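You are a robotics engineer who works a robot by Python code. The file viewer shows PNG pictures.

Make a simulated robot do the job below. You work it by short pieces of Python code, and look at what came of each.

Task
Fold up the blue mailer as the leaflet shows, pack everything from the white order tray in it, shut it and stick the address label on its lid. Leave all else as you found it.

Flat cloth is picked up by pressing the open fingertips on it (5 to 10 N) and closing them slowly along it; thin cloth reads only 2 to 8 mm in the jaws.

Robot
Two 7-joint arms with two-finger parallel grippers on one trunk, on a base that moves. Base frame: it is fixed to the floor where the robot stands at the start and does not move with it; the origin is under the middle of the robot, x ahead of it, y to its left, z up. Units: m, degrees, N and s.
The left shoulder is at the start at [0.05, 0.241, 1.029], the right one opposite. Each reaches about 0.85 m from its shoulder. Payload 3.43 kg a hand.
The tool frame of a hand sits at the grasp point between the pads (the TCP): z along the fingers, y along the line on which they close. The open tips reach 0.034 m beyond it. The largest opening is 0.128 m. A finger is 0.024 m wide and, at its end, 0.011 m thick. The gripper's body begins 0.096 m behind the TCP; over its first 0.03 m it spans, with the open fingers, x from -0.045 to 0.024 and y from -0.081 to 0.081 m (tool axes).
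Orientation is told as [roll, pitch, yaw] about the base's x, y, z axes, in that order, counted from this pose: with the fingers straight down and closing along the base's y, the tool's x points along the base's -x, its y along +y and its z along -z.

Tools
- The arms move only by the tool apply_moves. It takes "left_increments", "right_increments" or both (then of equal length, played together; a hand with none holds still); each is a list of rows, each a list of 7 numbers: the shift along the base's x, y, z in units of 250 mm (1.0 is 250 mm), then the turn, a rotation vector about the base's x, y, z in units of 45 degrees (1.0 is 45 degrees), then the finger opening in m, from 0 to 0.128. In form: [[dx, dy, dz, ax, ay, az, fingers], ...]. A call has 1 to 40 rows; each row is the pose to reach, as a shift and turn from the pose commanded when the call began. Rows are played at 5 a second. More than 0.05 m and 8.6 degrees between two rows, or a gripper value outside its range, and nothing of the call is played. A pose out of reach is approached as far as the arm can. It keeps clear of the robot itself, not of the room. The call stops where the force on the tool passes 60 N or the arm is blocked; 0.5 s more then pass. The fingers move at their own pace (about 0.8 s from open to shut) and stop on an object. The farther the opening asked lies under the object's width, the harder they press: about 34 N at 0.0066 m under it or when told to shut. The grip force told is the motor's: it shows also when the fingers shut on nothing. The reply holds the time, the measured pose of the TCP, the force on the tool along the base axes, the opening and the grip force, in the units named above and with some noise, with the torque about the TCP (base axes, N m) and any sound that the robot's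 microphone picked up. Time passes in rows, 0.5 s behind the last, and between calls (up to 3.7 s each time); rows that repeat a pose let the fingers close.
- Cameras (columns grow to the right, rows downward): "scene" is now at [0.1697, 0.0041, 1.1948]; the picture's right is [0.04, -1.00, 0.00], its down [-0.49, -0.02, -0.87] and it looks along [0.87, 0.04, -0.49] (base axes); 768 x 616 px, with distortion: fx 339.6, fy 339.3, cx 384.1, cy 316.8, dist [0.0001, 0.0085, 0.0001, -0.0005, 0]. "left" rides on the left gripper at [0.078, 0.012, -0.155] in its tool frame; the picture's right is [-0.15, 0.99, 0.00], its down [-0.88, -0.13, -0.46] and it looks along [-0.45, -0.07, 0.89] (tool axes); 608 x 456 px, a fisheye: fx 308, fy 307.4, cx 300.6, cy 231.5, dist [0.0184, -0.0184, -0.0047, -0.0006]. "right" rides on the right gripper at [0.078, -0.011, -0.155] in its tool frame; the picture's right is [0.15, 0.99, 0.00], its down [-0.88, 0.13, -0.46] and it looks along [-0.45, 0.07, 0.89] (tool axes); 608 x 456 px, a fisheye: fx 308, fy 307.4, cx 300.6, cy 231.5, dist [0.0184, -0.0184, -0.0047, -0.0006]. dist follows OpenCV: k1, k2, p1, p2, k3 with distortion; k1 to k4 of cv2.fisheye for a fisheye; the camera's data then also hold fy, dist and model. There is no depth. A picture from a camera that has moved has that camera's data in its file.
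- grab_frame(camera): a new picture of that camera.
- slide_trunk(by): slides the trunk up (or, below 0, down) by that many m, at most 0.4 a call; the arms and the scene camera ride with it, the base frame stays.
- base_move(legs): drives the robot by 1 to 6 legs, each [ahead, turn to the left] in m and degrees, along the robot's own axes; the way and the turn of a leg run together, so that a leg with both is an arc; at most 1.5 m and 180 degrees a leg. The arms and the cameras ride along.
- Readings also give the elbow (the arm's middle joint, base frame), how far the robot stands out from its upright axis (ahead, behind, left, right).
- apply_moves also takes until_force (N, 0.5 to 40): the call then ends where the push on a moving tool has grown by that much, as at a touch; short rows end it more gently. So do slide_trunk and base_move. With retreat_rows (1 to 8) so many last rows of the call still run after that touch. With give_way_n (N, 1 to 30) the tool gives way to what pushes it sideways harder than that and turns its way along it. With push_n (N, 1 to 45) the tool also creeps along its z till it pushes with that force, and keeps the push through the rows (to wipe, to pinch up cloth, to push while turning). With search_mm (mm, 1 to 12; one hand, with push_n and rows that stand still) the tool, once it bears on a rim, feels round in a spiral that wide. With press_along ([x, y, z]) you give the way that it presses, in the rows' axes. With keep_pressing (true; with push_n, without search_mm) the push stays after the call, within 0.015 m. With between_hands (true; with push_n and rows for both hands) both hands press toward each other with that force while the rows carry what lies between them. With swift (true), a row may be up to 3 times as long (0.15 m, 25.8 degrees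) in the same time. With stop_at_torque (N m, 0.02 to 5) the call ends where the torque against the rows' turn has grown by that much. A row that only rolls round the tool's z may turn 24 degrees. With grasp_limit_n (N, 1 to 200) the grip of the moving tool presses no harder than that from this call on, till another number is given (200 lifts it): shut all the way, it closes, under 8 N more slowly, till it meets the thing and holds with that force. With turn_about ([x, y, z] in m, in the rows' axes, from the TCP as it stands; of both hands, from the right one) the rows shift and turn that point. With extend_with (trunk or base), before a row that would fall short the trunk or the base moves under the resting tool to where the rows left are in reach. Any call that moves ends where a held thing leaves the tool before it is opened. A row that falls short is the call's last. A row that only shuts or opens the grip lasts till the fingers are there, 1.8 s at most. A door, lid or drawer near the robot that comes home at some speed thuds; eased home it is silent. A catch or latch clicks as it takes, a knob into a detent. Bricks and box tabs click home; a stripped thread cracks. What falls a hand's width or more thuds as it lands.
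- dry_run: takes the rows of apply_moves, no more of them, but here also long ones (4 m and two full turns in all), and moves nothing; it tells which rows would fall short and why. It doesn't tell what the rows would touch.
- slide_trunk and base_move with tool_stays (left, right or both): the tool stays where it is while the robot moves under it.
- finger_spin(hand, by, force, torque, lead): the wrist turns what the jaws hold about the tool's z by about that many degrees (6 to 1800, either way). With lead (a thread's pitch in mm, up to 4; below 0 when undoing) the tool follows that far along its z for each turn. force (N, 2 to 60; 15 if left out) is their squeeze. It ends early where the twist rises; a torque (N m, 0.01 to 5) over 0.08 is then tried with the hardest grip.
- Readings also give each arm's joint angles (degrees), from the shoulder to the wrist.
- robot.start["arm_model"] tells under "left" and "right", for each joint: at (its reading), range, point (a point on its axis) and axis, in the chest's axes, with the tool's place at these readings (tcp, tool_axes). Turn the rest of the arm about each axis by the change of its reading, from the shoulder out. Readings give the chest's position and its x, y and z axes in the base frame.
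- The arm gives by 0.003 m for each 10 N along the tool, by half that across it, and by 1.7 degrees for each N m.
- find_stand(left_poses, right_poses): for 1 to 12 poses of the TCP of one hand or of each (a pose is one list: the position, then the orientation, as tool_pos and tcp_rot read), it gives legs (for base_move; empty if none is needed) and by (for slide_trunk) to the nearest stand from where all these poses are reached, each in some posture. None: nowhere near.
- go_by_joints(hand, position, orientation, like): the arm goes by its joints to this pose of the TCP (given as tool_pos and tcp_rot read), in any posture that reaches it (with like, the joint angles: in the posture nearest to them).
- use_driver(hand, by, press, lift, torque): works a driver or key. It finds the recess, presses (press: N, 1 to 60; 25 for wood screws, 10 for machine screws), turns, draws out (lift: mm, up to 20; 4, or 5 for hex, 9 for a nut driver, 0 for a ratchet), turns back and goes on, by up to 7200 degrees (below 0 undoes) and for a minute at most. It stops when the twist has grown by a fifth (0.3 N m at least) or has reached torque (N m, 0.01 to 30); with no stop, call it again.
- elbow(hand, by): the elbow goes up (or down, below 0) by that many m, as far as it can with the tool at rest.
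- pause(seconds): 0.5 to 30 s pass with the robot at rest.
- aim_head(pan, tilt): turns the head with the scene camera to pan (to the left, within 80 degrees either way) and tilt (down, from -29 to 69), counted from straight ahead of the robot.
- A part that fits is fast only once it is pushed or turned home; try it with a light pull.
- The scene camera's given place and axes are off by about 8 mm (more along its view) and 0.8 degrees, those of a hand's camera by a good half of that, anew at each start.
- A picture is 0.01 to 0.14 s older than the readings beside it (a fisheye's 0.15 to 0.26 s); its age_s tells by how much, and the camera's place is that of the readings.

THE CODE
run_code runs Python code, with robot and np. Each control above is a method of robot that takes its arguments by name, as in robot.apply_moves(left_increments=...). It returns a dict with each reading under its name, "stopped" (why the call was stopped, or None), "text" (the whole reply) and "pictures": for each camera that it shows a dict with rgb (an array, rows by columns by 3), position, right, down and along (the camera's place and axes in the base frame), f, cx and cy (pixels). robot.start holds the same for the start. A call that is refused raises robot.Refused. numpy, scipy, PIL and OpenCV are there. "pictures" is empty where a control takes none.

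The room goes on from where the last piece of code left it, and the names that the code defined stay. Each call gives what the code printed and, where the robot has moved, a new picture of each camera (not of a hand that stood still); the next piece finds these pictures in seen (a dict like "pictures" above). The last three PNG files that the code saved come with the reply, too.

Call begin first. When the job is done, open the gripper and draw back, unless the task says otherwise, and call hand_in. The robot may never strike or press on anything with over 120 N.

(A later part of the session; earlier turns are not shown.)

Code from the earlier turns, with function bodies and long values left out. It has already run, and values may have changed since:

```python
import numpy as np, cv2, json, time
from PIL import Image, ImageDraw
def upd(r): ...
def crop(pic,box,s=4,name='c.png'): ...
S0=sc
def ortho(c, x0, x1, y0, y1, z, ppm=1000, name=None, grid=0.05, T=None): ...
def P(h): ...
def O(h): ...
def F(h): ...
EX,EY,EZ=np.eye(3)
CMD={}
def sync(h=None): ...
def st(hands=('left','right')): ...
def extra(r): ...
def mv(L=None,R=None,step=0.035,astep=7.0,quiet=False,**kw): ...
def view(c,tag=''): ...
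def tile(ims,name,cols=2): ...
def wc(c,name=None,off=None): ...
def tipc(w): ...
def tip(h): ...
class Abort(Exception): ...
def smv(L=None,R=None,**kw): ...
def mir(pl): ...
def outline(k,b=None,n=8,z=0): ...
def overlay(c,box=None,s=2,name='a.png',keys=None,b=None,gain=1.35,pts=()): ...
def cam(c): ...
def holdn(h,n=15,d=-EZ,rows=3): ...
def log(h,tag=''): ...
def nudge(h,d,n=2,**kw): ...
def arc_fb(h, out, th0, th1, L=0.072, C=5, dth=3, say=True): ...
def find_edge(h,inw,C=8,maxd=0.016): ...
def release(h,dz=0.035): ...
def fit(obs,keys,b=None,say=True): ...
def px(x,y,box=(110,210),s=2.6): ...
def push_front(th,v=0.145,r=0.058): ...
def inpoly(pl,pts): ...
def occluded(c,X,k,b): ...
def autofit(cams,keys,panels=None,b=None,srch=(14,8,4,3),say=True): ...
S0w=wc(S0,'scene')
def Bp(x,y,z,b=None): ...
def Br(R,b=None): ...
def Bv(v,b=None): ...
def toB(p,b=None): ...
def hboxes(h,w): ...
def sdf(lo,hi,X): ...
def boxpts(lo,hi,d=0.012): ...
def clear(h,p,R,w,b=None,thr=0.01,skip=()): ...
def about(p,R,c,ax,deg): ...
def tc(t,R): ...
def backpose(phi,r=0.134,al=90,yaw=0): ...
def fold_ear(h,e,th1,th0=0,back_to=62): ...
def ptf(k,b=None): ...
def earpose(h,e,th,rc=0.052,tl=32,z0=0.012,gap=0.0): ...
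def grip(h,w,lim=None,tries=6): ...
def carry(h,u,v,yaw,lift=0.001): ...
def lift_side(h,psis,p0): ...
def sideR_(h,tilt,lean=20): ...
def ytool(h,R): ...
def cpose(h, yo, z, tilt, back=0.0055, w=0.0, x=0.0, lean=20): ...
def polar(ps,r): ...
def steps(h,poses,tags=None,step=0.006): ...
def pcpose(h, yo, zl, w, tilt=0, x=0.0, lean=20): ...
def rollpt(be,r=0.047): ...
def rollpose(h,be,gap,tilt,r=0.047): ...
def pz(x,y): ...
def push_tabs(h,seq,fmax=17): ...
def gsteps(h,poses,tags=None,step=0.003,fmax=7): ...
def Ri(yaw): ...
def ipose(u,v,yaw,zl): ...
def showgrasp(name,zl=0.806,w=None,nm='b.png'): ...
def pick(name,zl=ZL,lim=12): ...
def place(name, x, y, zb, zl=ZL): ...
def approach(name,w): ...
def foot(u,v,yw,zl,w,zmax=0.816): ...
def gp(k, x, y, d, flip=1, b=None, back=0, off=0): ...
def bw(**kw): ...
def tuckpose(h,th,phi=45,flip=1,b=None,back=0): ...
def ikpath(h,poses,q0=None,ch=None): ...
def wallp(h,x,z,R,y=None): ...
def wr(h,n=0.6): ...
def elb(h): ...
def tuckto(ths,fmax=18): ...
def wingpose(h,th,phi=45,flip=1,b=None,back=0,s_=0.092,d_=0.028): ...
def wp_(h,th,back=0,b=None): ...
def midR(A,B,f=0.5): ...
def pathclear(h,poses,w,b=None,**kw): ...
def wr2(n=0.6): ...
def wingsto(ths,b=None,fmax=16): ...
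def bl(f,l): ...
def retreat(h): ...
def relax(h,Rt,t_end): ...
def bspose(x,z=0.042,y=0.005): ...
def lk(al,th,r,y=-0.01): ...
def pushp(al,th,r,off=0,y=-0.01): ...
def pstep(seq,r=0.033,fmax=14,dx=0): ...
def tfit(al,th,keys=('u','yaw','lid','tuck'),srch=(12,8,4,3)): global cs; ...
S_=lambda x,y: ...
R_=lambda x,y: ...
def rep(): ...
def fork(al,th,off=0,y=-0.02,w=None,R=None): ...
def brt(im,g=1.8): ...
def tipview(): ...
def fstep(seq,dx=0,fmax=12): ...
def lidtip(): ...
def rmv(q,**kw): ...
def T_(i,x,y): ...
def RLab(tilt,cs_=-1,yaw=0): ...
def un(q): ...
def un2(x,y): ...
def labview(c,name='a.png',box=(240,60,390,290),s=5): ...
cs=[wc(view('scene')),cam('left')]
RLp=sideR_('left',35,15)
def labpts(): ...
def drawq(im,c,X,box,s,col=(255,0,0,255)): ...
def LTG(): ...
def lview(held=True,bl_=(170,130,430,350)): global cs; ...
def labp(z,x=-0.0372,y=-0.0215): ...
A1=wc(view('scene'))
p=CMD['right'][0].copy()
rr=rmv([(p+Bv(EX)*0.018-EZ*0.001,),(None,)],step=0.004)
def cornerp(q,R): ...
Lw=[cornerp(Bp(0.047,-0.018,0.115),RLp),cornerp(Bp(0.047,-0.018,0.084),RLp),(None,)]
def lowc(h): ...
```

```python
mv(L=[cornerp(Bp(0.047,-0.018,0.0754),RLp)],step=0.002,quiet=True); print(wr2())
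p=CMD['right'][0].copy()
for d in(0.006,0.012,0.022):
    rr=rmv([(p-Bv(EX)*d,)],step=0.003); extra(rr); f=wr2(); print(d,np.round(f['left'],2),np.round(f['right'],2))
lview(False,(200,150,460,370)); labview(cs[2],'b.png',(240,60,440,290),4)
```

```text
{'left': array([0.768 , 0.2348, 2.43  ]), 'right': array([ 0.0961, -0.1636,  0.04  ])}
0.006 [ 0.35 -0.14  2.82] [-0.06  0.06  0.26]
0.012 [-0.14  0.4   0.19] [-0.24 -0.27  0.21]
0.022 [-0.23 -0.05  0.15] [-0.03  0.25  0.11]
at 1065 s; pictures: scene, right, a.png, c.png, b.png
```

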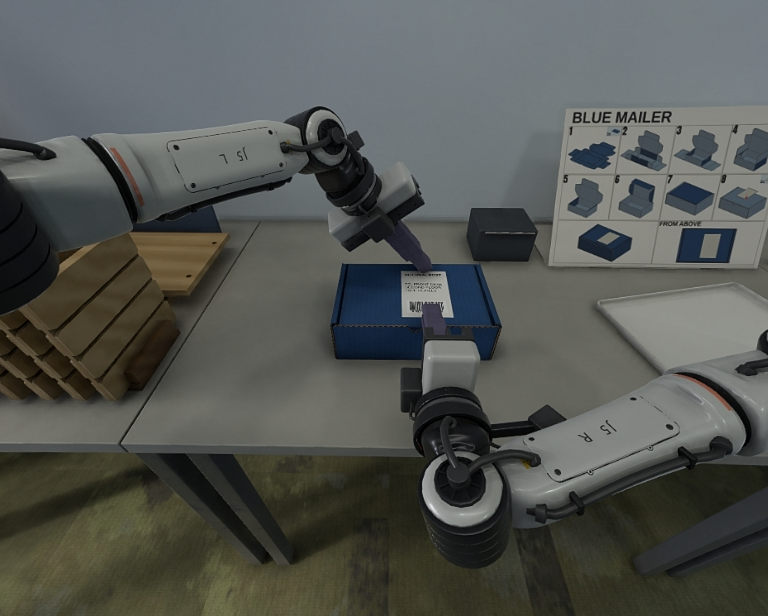

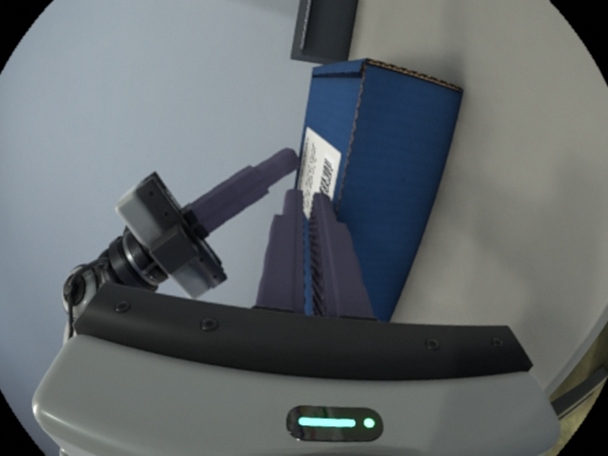

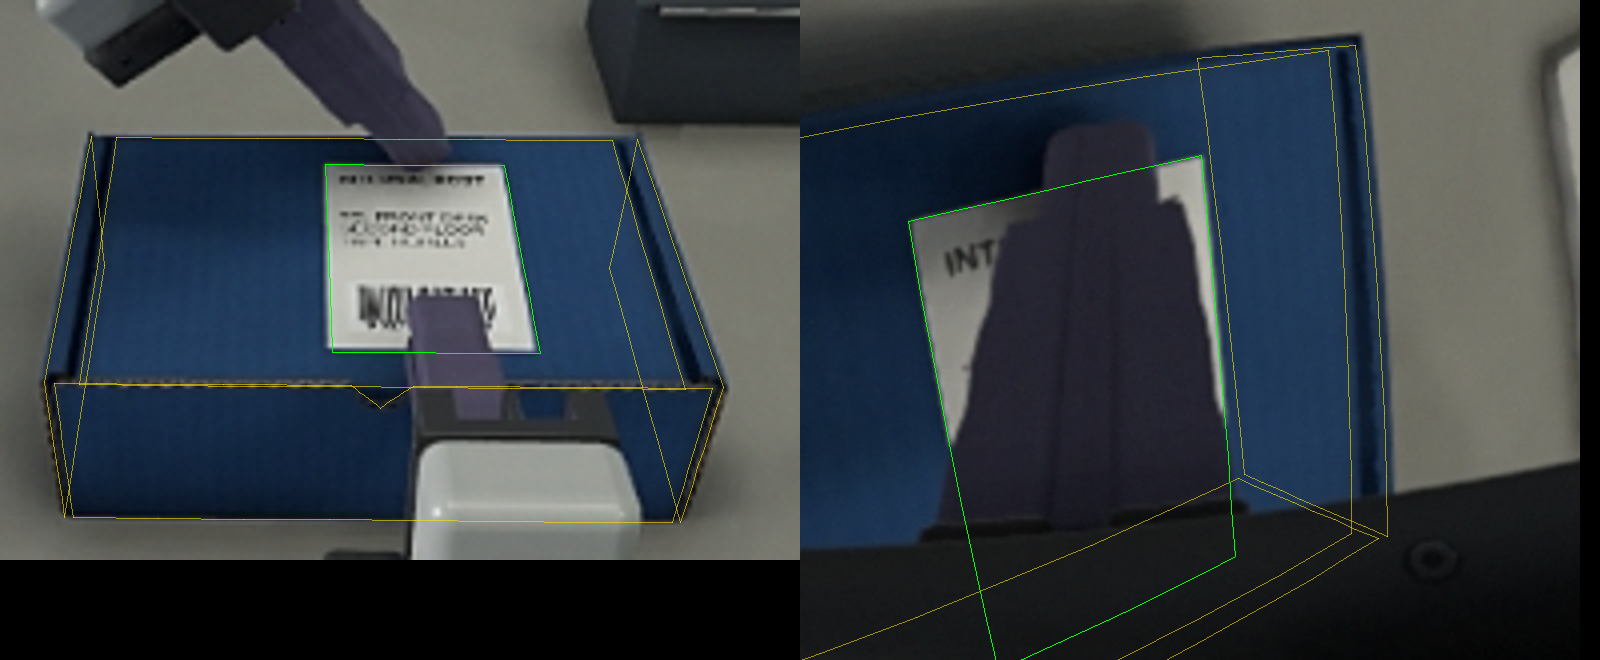

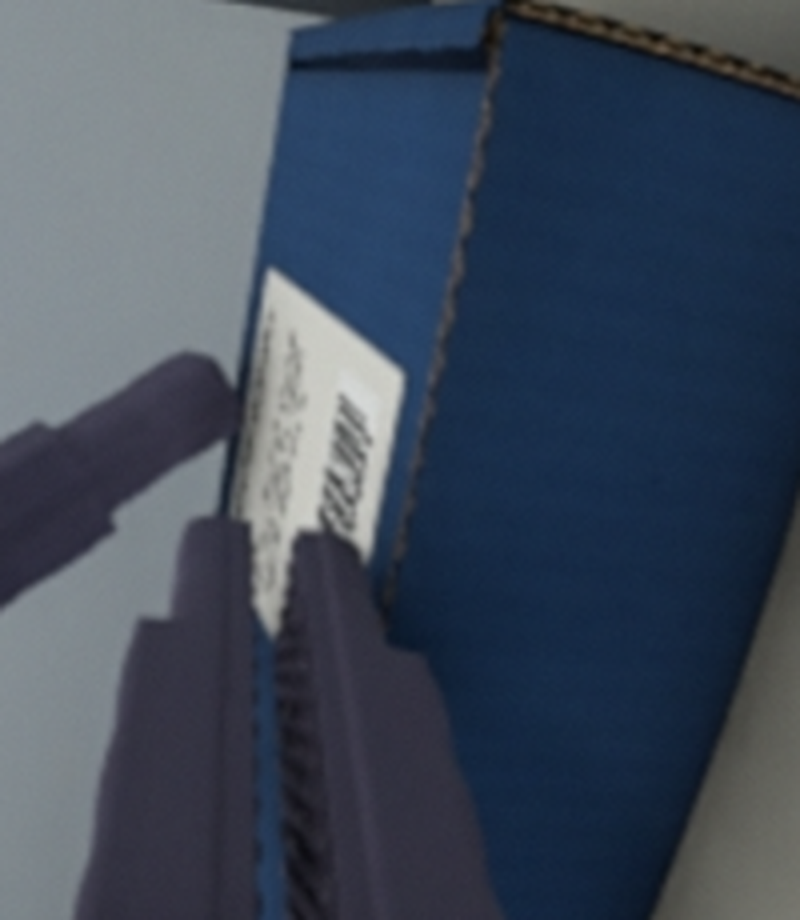

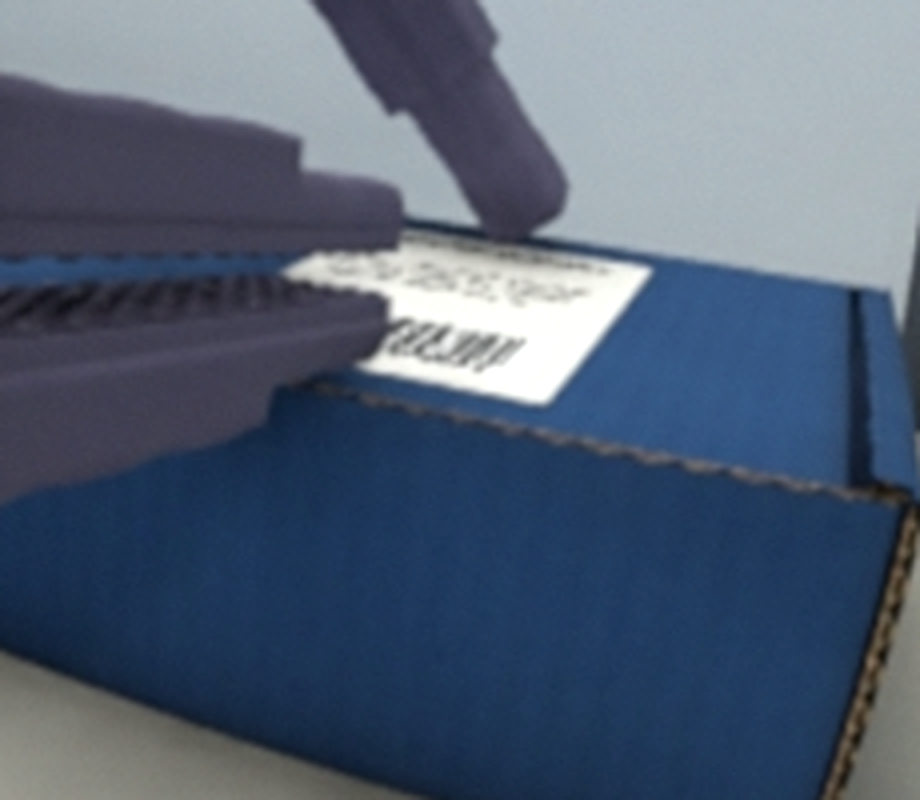

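```python
Rr=RLab(25,-1,10)
Rw_=[(CMD['right'][0]+[-0.005,-0.01,0.03],),(tc([0.72,-0.09,0.96],Rr),Rr,0.04),(None,)]
print(pathclear('right',Rw_,0.04,thr=0.004)); smv(R=Rw_,step=0.02,quiet=True)
def zl_(x): return 0.0735+x*0.03
def dab(x,y,fn=8):
    z0=zl_(x)
    smv(L=[(CMD['left'][0]+EZ*0.008,),cornerp(Bp(x,y,z0+0.008),RLp),cornerp(Bp(x,y,z0+0.002),RLp)],step=0.008,quiet=True)
    for d in(0.0,0.0015,0.003,0.004,0.005,0.006):
        rr=mv(L=[cornerp(Bp(x,y,z0-d),RLp)],step=0.002,quiet=True); extra(rr)
        if F('left')[2]>fn-1.2: break
    f=wr2(1.2)['left']; print((x,y),'d',d,np.round(lowc('left'),4),np.round(f,1))
dab(0.0,-0.020); dab(0.04,-0.020)
lview(False,(200,100,460,320))
```

```text
[(0, 'tipa-front 3')]
(0.0, -0.02) d 0.005 [ 0.0001 -0.0216  0.0723] [-0.9  0.5  7.7]
(0.04, -0.02) d 0.006 [ 0.0411 -0.021   0.0732] [0.8 0.3 6.9]
at 1079 s; pictures: scene, right, left, a.png
```

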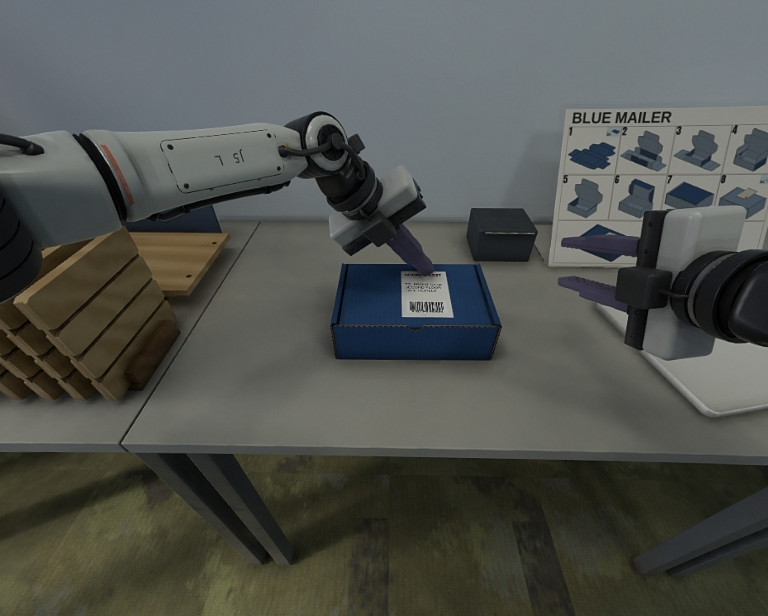

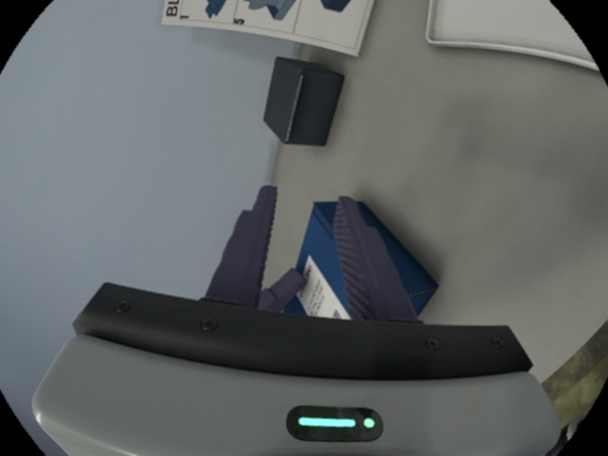

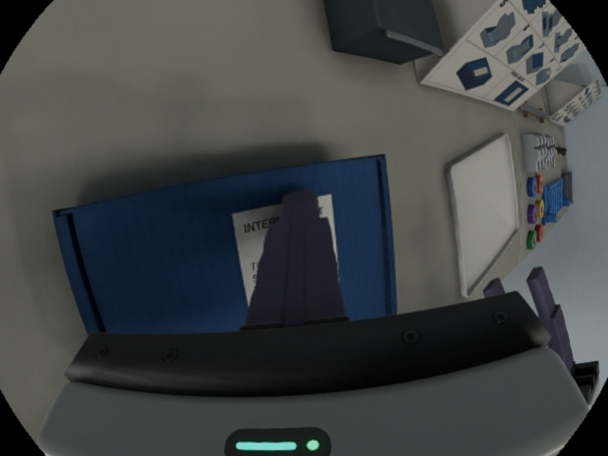

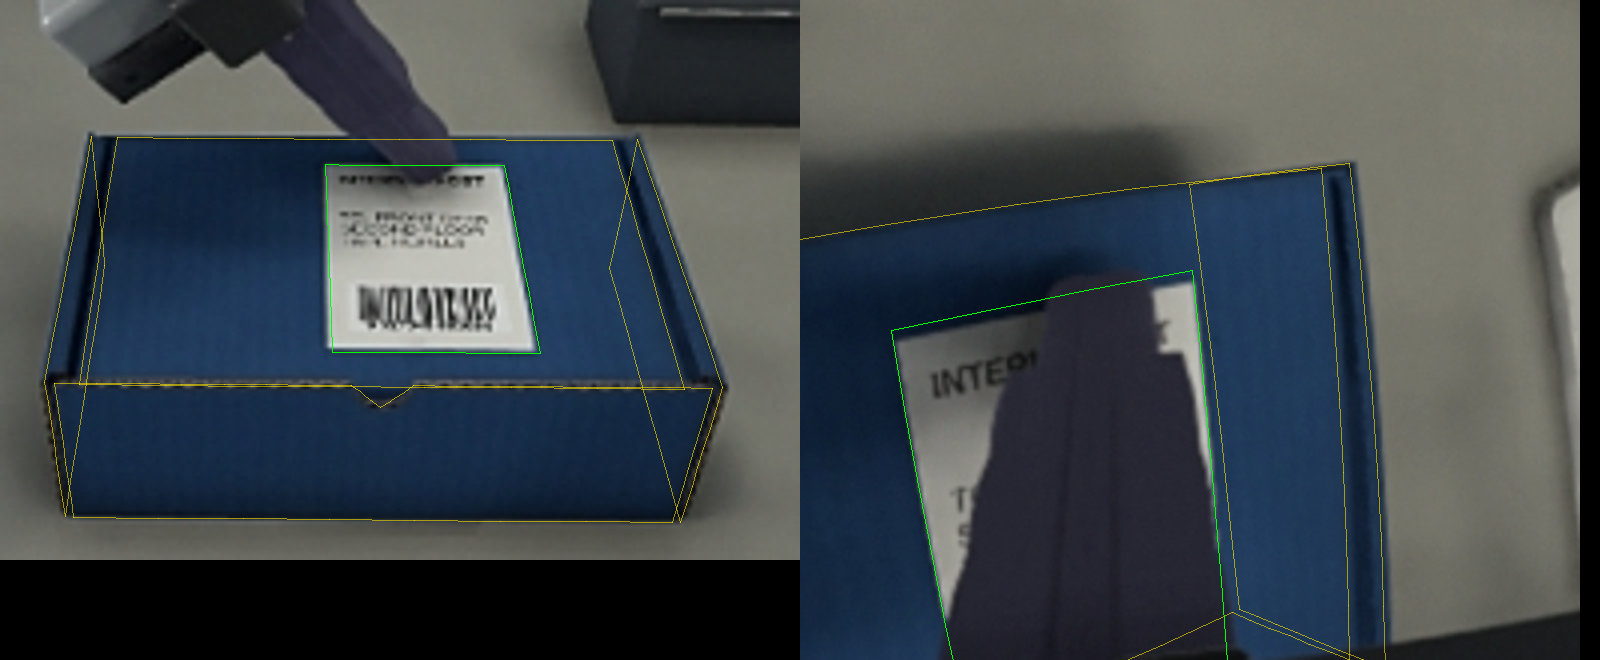

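```python
def dab(x,y,fn=11,hold=1.2):
    z0=zl_(x)
    smv(L=[(CMD['left'][0]+EZ*0.012,),cornerp(Bp(x,y,z0+0.007),RLp),cornerp(Bp(x,y,z0+0.001),RLp)],step=0.008,quiet=True)
    for d in(0.003,0.005,0.0062,0.0074,0.0086,0.0098,0.011):
        rr=mv(L=[cornerp(Bp(x,y,z0-d),RLp)],step=0.002,quiet=True); extra(rr)
        if F('left')[2]>fn-1.2: break
    f=wr2(hold)['left']; print((x,y),'d',d,np.round(lowc('left'),4),np.round(f,1))
    if lowc('left')[2]<z0-0.005: raise Abort('lid sinks')
for x,y in((0.045,0.005),(0.045,-0.045),(0.02,-0.02),(0.0,-0.047),(0.0,0.007),(-0.022,-0.02),(-0.045,0.005),(-0.045,-0.02),(-0.045,-0.045)):
    dab(x,y)
dab(0.0,-0.02,14,3)
smv(L=[(CMD['left'][0]+EZ*0.02,),cornerp(Bp(0.0,0.08,0.16),RLp),(None,)],step=0.012,quiet=True)
lview(False,(170,60,470,300))
```

```text
(0.045, 0.005) d 0.0086 [0.0448 0.0029 0.0731] [-3.2  1.8 10.1]
(0.045, -0.045) d 0.0086 [ 0.0458 -0.0453  0.0734] [-1.7  0.9 11.3]
(0.02, -0.02) d 0.0086 [ 0.021  -0.0217  0.0733] [-1.5  1.  10.7]
(0.0, -0.047) d 0.0074 [ 0.0009 -0.0484  0.0715] [-1.7  1.4  9.2]
(0.0, 0.007) d 0.0086 [0.0007 0.0055 0.0727] [-2.3  3.7 11.2]
(-0.022, -0.02) d 0.0074 [-0.0217 -0.0208  0.0716] [-0.4  1.9  9.9]
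(-0.045, 0.005) d 0.0074 [-0.0446  0.0054  0.0696] [-2.1  3.9 10.4]
(-0.045, -0.02) d 0.0086 [-0.0456 -0.0205  0.0706] [-1.8  2.2 11.7]
(-0.045, -0.045) d 0.0074 [-0.0429 -0.0458  0.0698] [-2.1  3.2 10.3]
(0.0, -0.02) d 0.011 [ 0.0006 -0.0209  0.0703] [-1.2  2.6 13.5]
at 1138 s; pictures: scene, left, a.png
```

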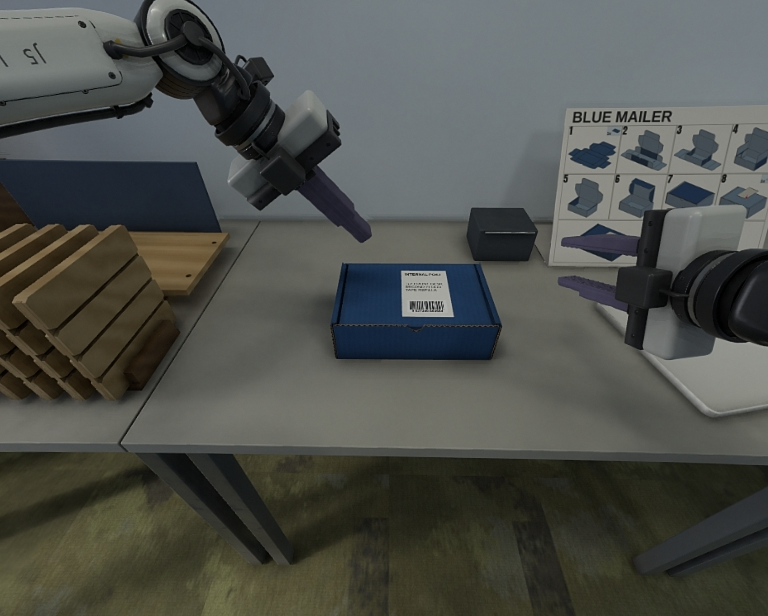

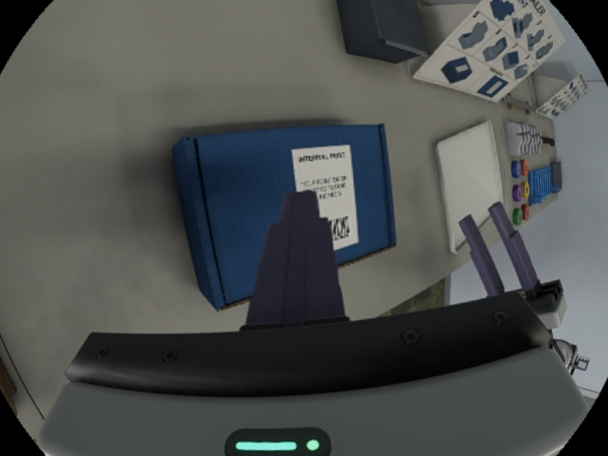

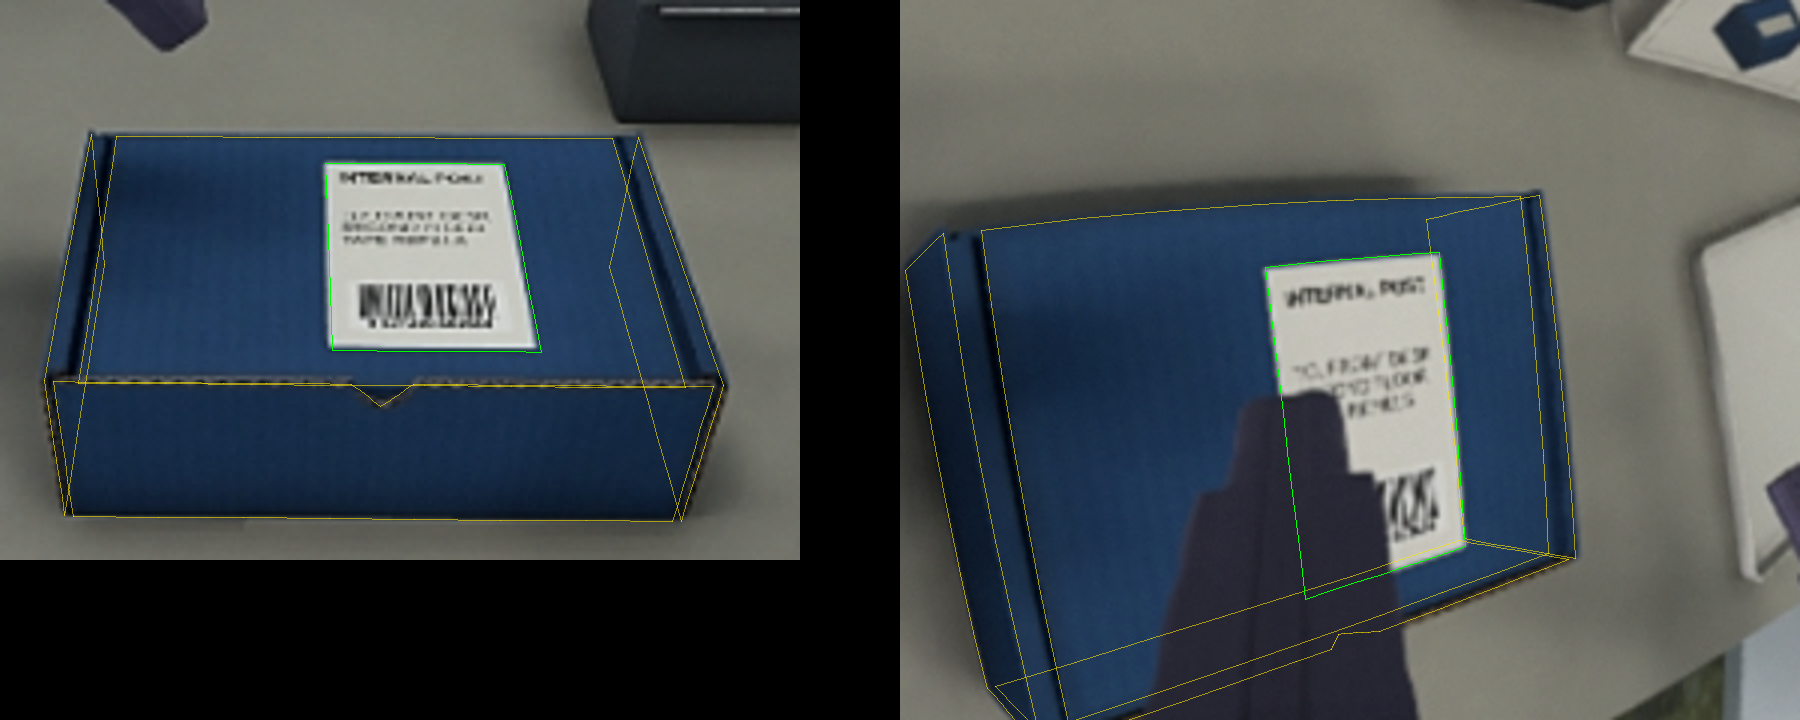

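```python
smv(L=[cornerp(Bp(0.022,0.005,0.095),RLp)],step=0.015,quiet=True)
for x,y in((0.022,0.007),(0.022,-0.046),(-0.022,-0.046),(-0.022,0.007)): dab(x,y,10)
smv(L=[(CMD['left'][0]+EZ*0.025,),cornerp(Bp(-0.02,0.10,0.17),RLp),(tc([0.66,0.29,1.03],RLp),RLp,0.08),(None,)],step=0.015,quiet=True)
Rr2=RLab(25,-1,20)
smv(R=[(tc([0.70,-0.14,1.03],Rr2),Rr2,0.08),(None,)],step=0.02,quiet=True)
grip('left',0.08,200); grip('right',0.08,200)
F0=wc(view('scene')); upd(robot.pause(seconds=30)); F1=wc(view('scene'))
tile([brt(crop(F0,(320,250,520,370),4.5,'c.png'),1.5),brt(crop(F1,(320,250,520,370),4.5,'c.png'),1.5)],'a.png')
print(type(S0),type(S0w), S0w.keys() if isinstance(S0w,dict) else '')
st()
```

```text
(0.022, 0.007) d 0.0086 [0.0223 0.0054 0.0727] [-2.5  0.2 10.2]
(0.022, -0.046) d 0.0086 [ 0.0234 -0.0479  0.0717] [-1.4  0.8 10.9]
(-0.022, -0.046) d 0.0074 [-0.0209 -0.0462  0.0723] [-1.6  1.4  9.8]
(-0.022, 0.007) d 0.0074 [-0.0199  0.0051  0.0725] [-1.4  1.3  9.7]
left width 0.0794 grip 0.1
right width 0.0801 grip 0.1
<class 'dict'> <class 'dict'> dict_keys(['position', 'right', 'down', 'along', 'f', 'cx', 'cy', 'fy', 'dist', 'model', 'age_s', 'rgb', 'cam'])
t 1198.7 stopped: None
  l P [0.6513 0.3071 1.0577] err [ 0.2 -1.7  0.8] [-0.2 -0.1  0.1] F [ 0.1 -0.6  0.2] w 0.0794 gf 0.1 q [ 126   54 -106   98  -52   66   45]
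  r P [ 0.6713 -0.1509  1.0428] err [ 0.2 -0.4 -1.6] [-0.2 -0.1 -0.5] F [0.5 0.  1. ] w 0.0801 gf 0.1 q [108  87 -91 130  68 -45 -53]
at 1199 s; pictures: scene, right, left, c.png, a.png
```

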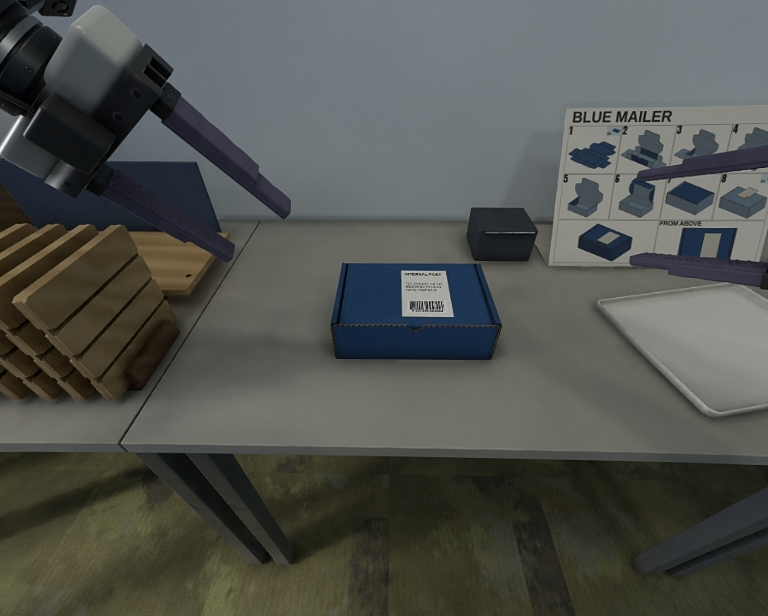

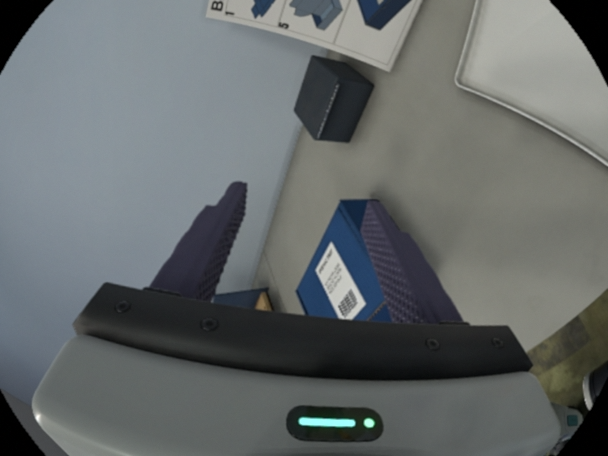

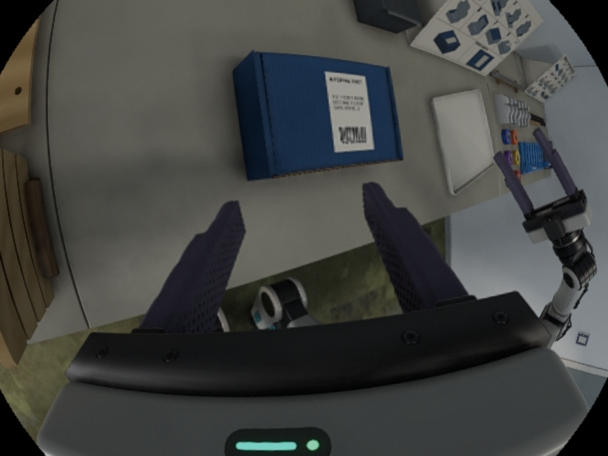

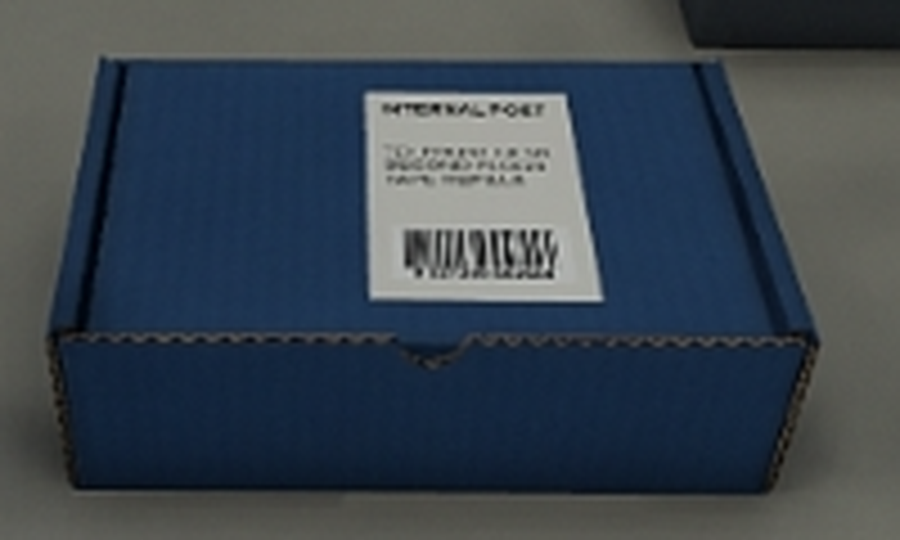

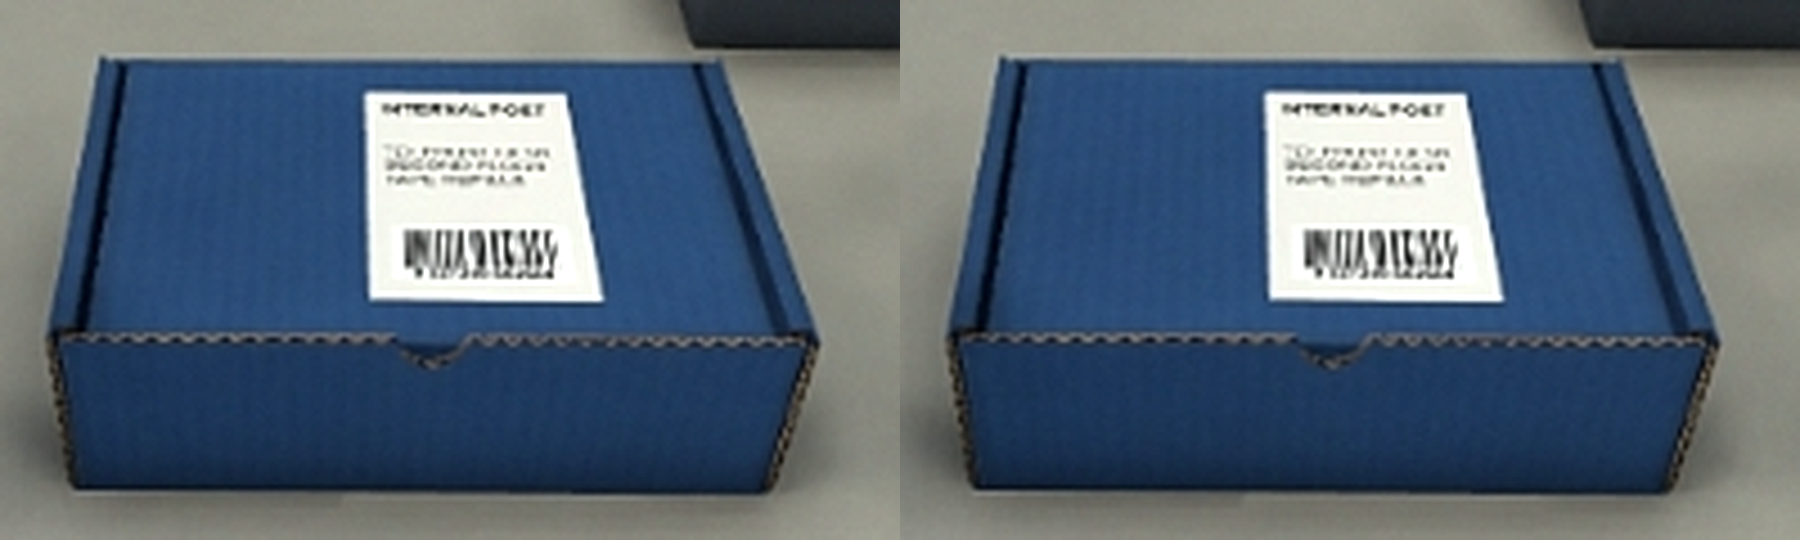

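```python
r=upd(robot.base_move(legs=[[-0.15,0]])); extra(r); sync()
Fz=wc(view('scene'))
a=ortho(S0w,0.5,1.16,-0.85,0.85,0.805,800,None,0.1); b_=ortho(Fz,0.5,1.16,-0.85,0.85,0.805,800,None,0.1)
tile([brt(a,1.3),brt(b_,1.3)],'a.png',cols=1)
Image.fromarray(S0w['rgb']).save('b.png'); print(r['text'].split('\n')[-1])
```

```text
stops so far: 1, the hardest at 74 N
at 1201 s; pictures: scene, right, left, a.png, b.png
```

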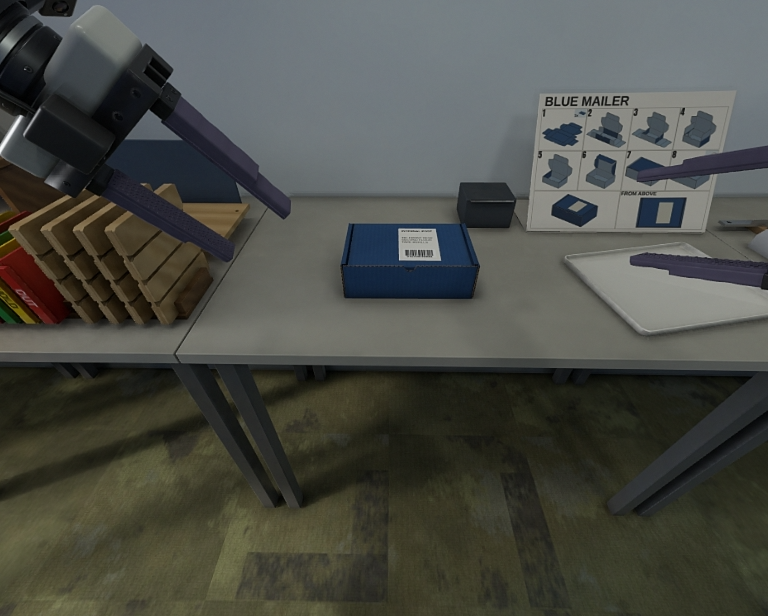

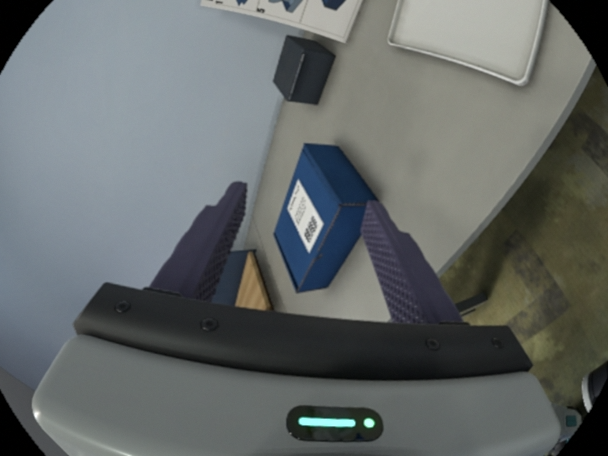

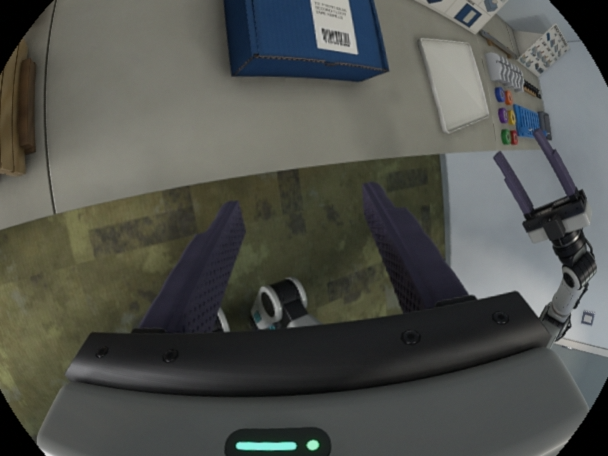

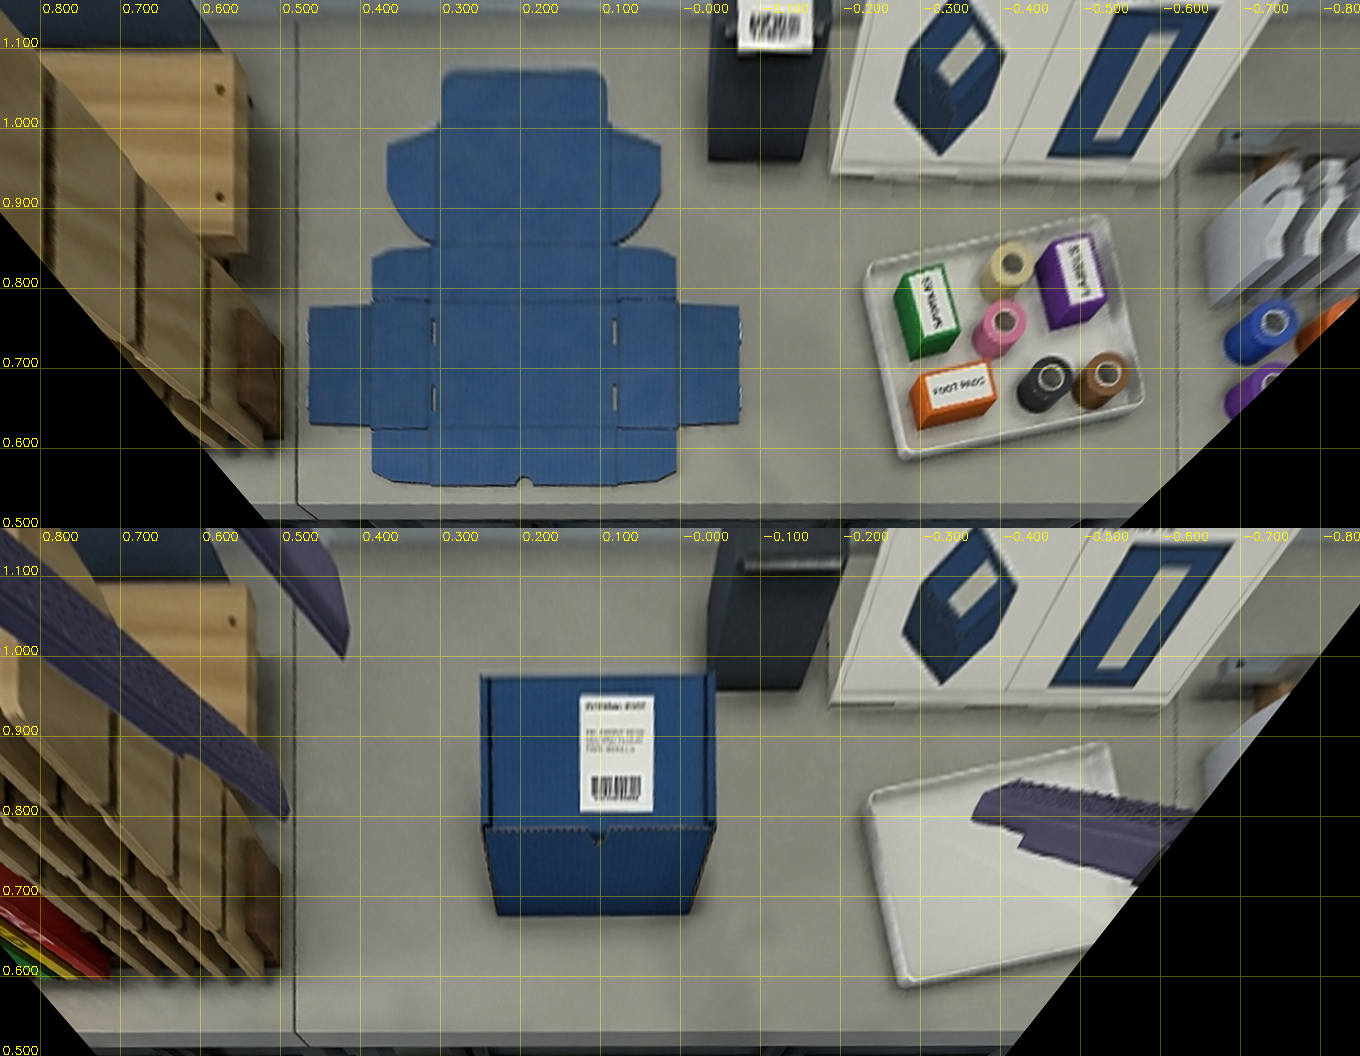

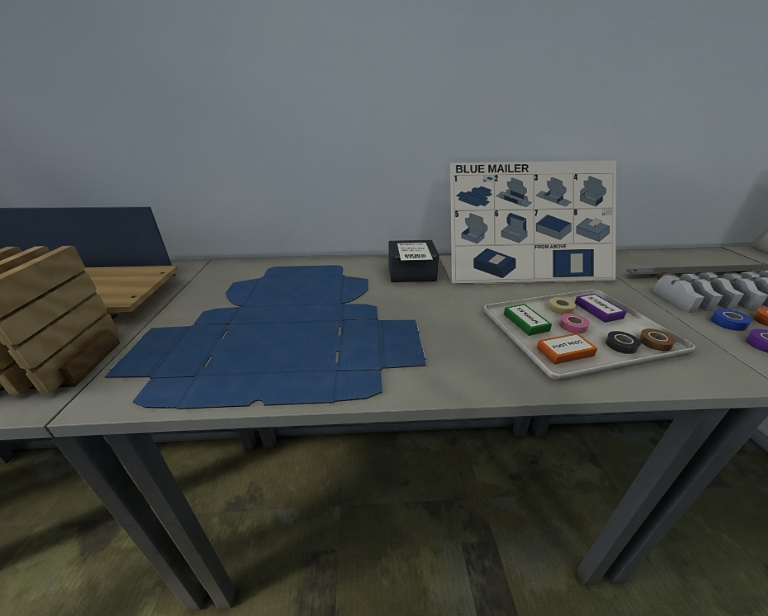

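Request:
hand_in()

```text
Handed in.
```

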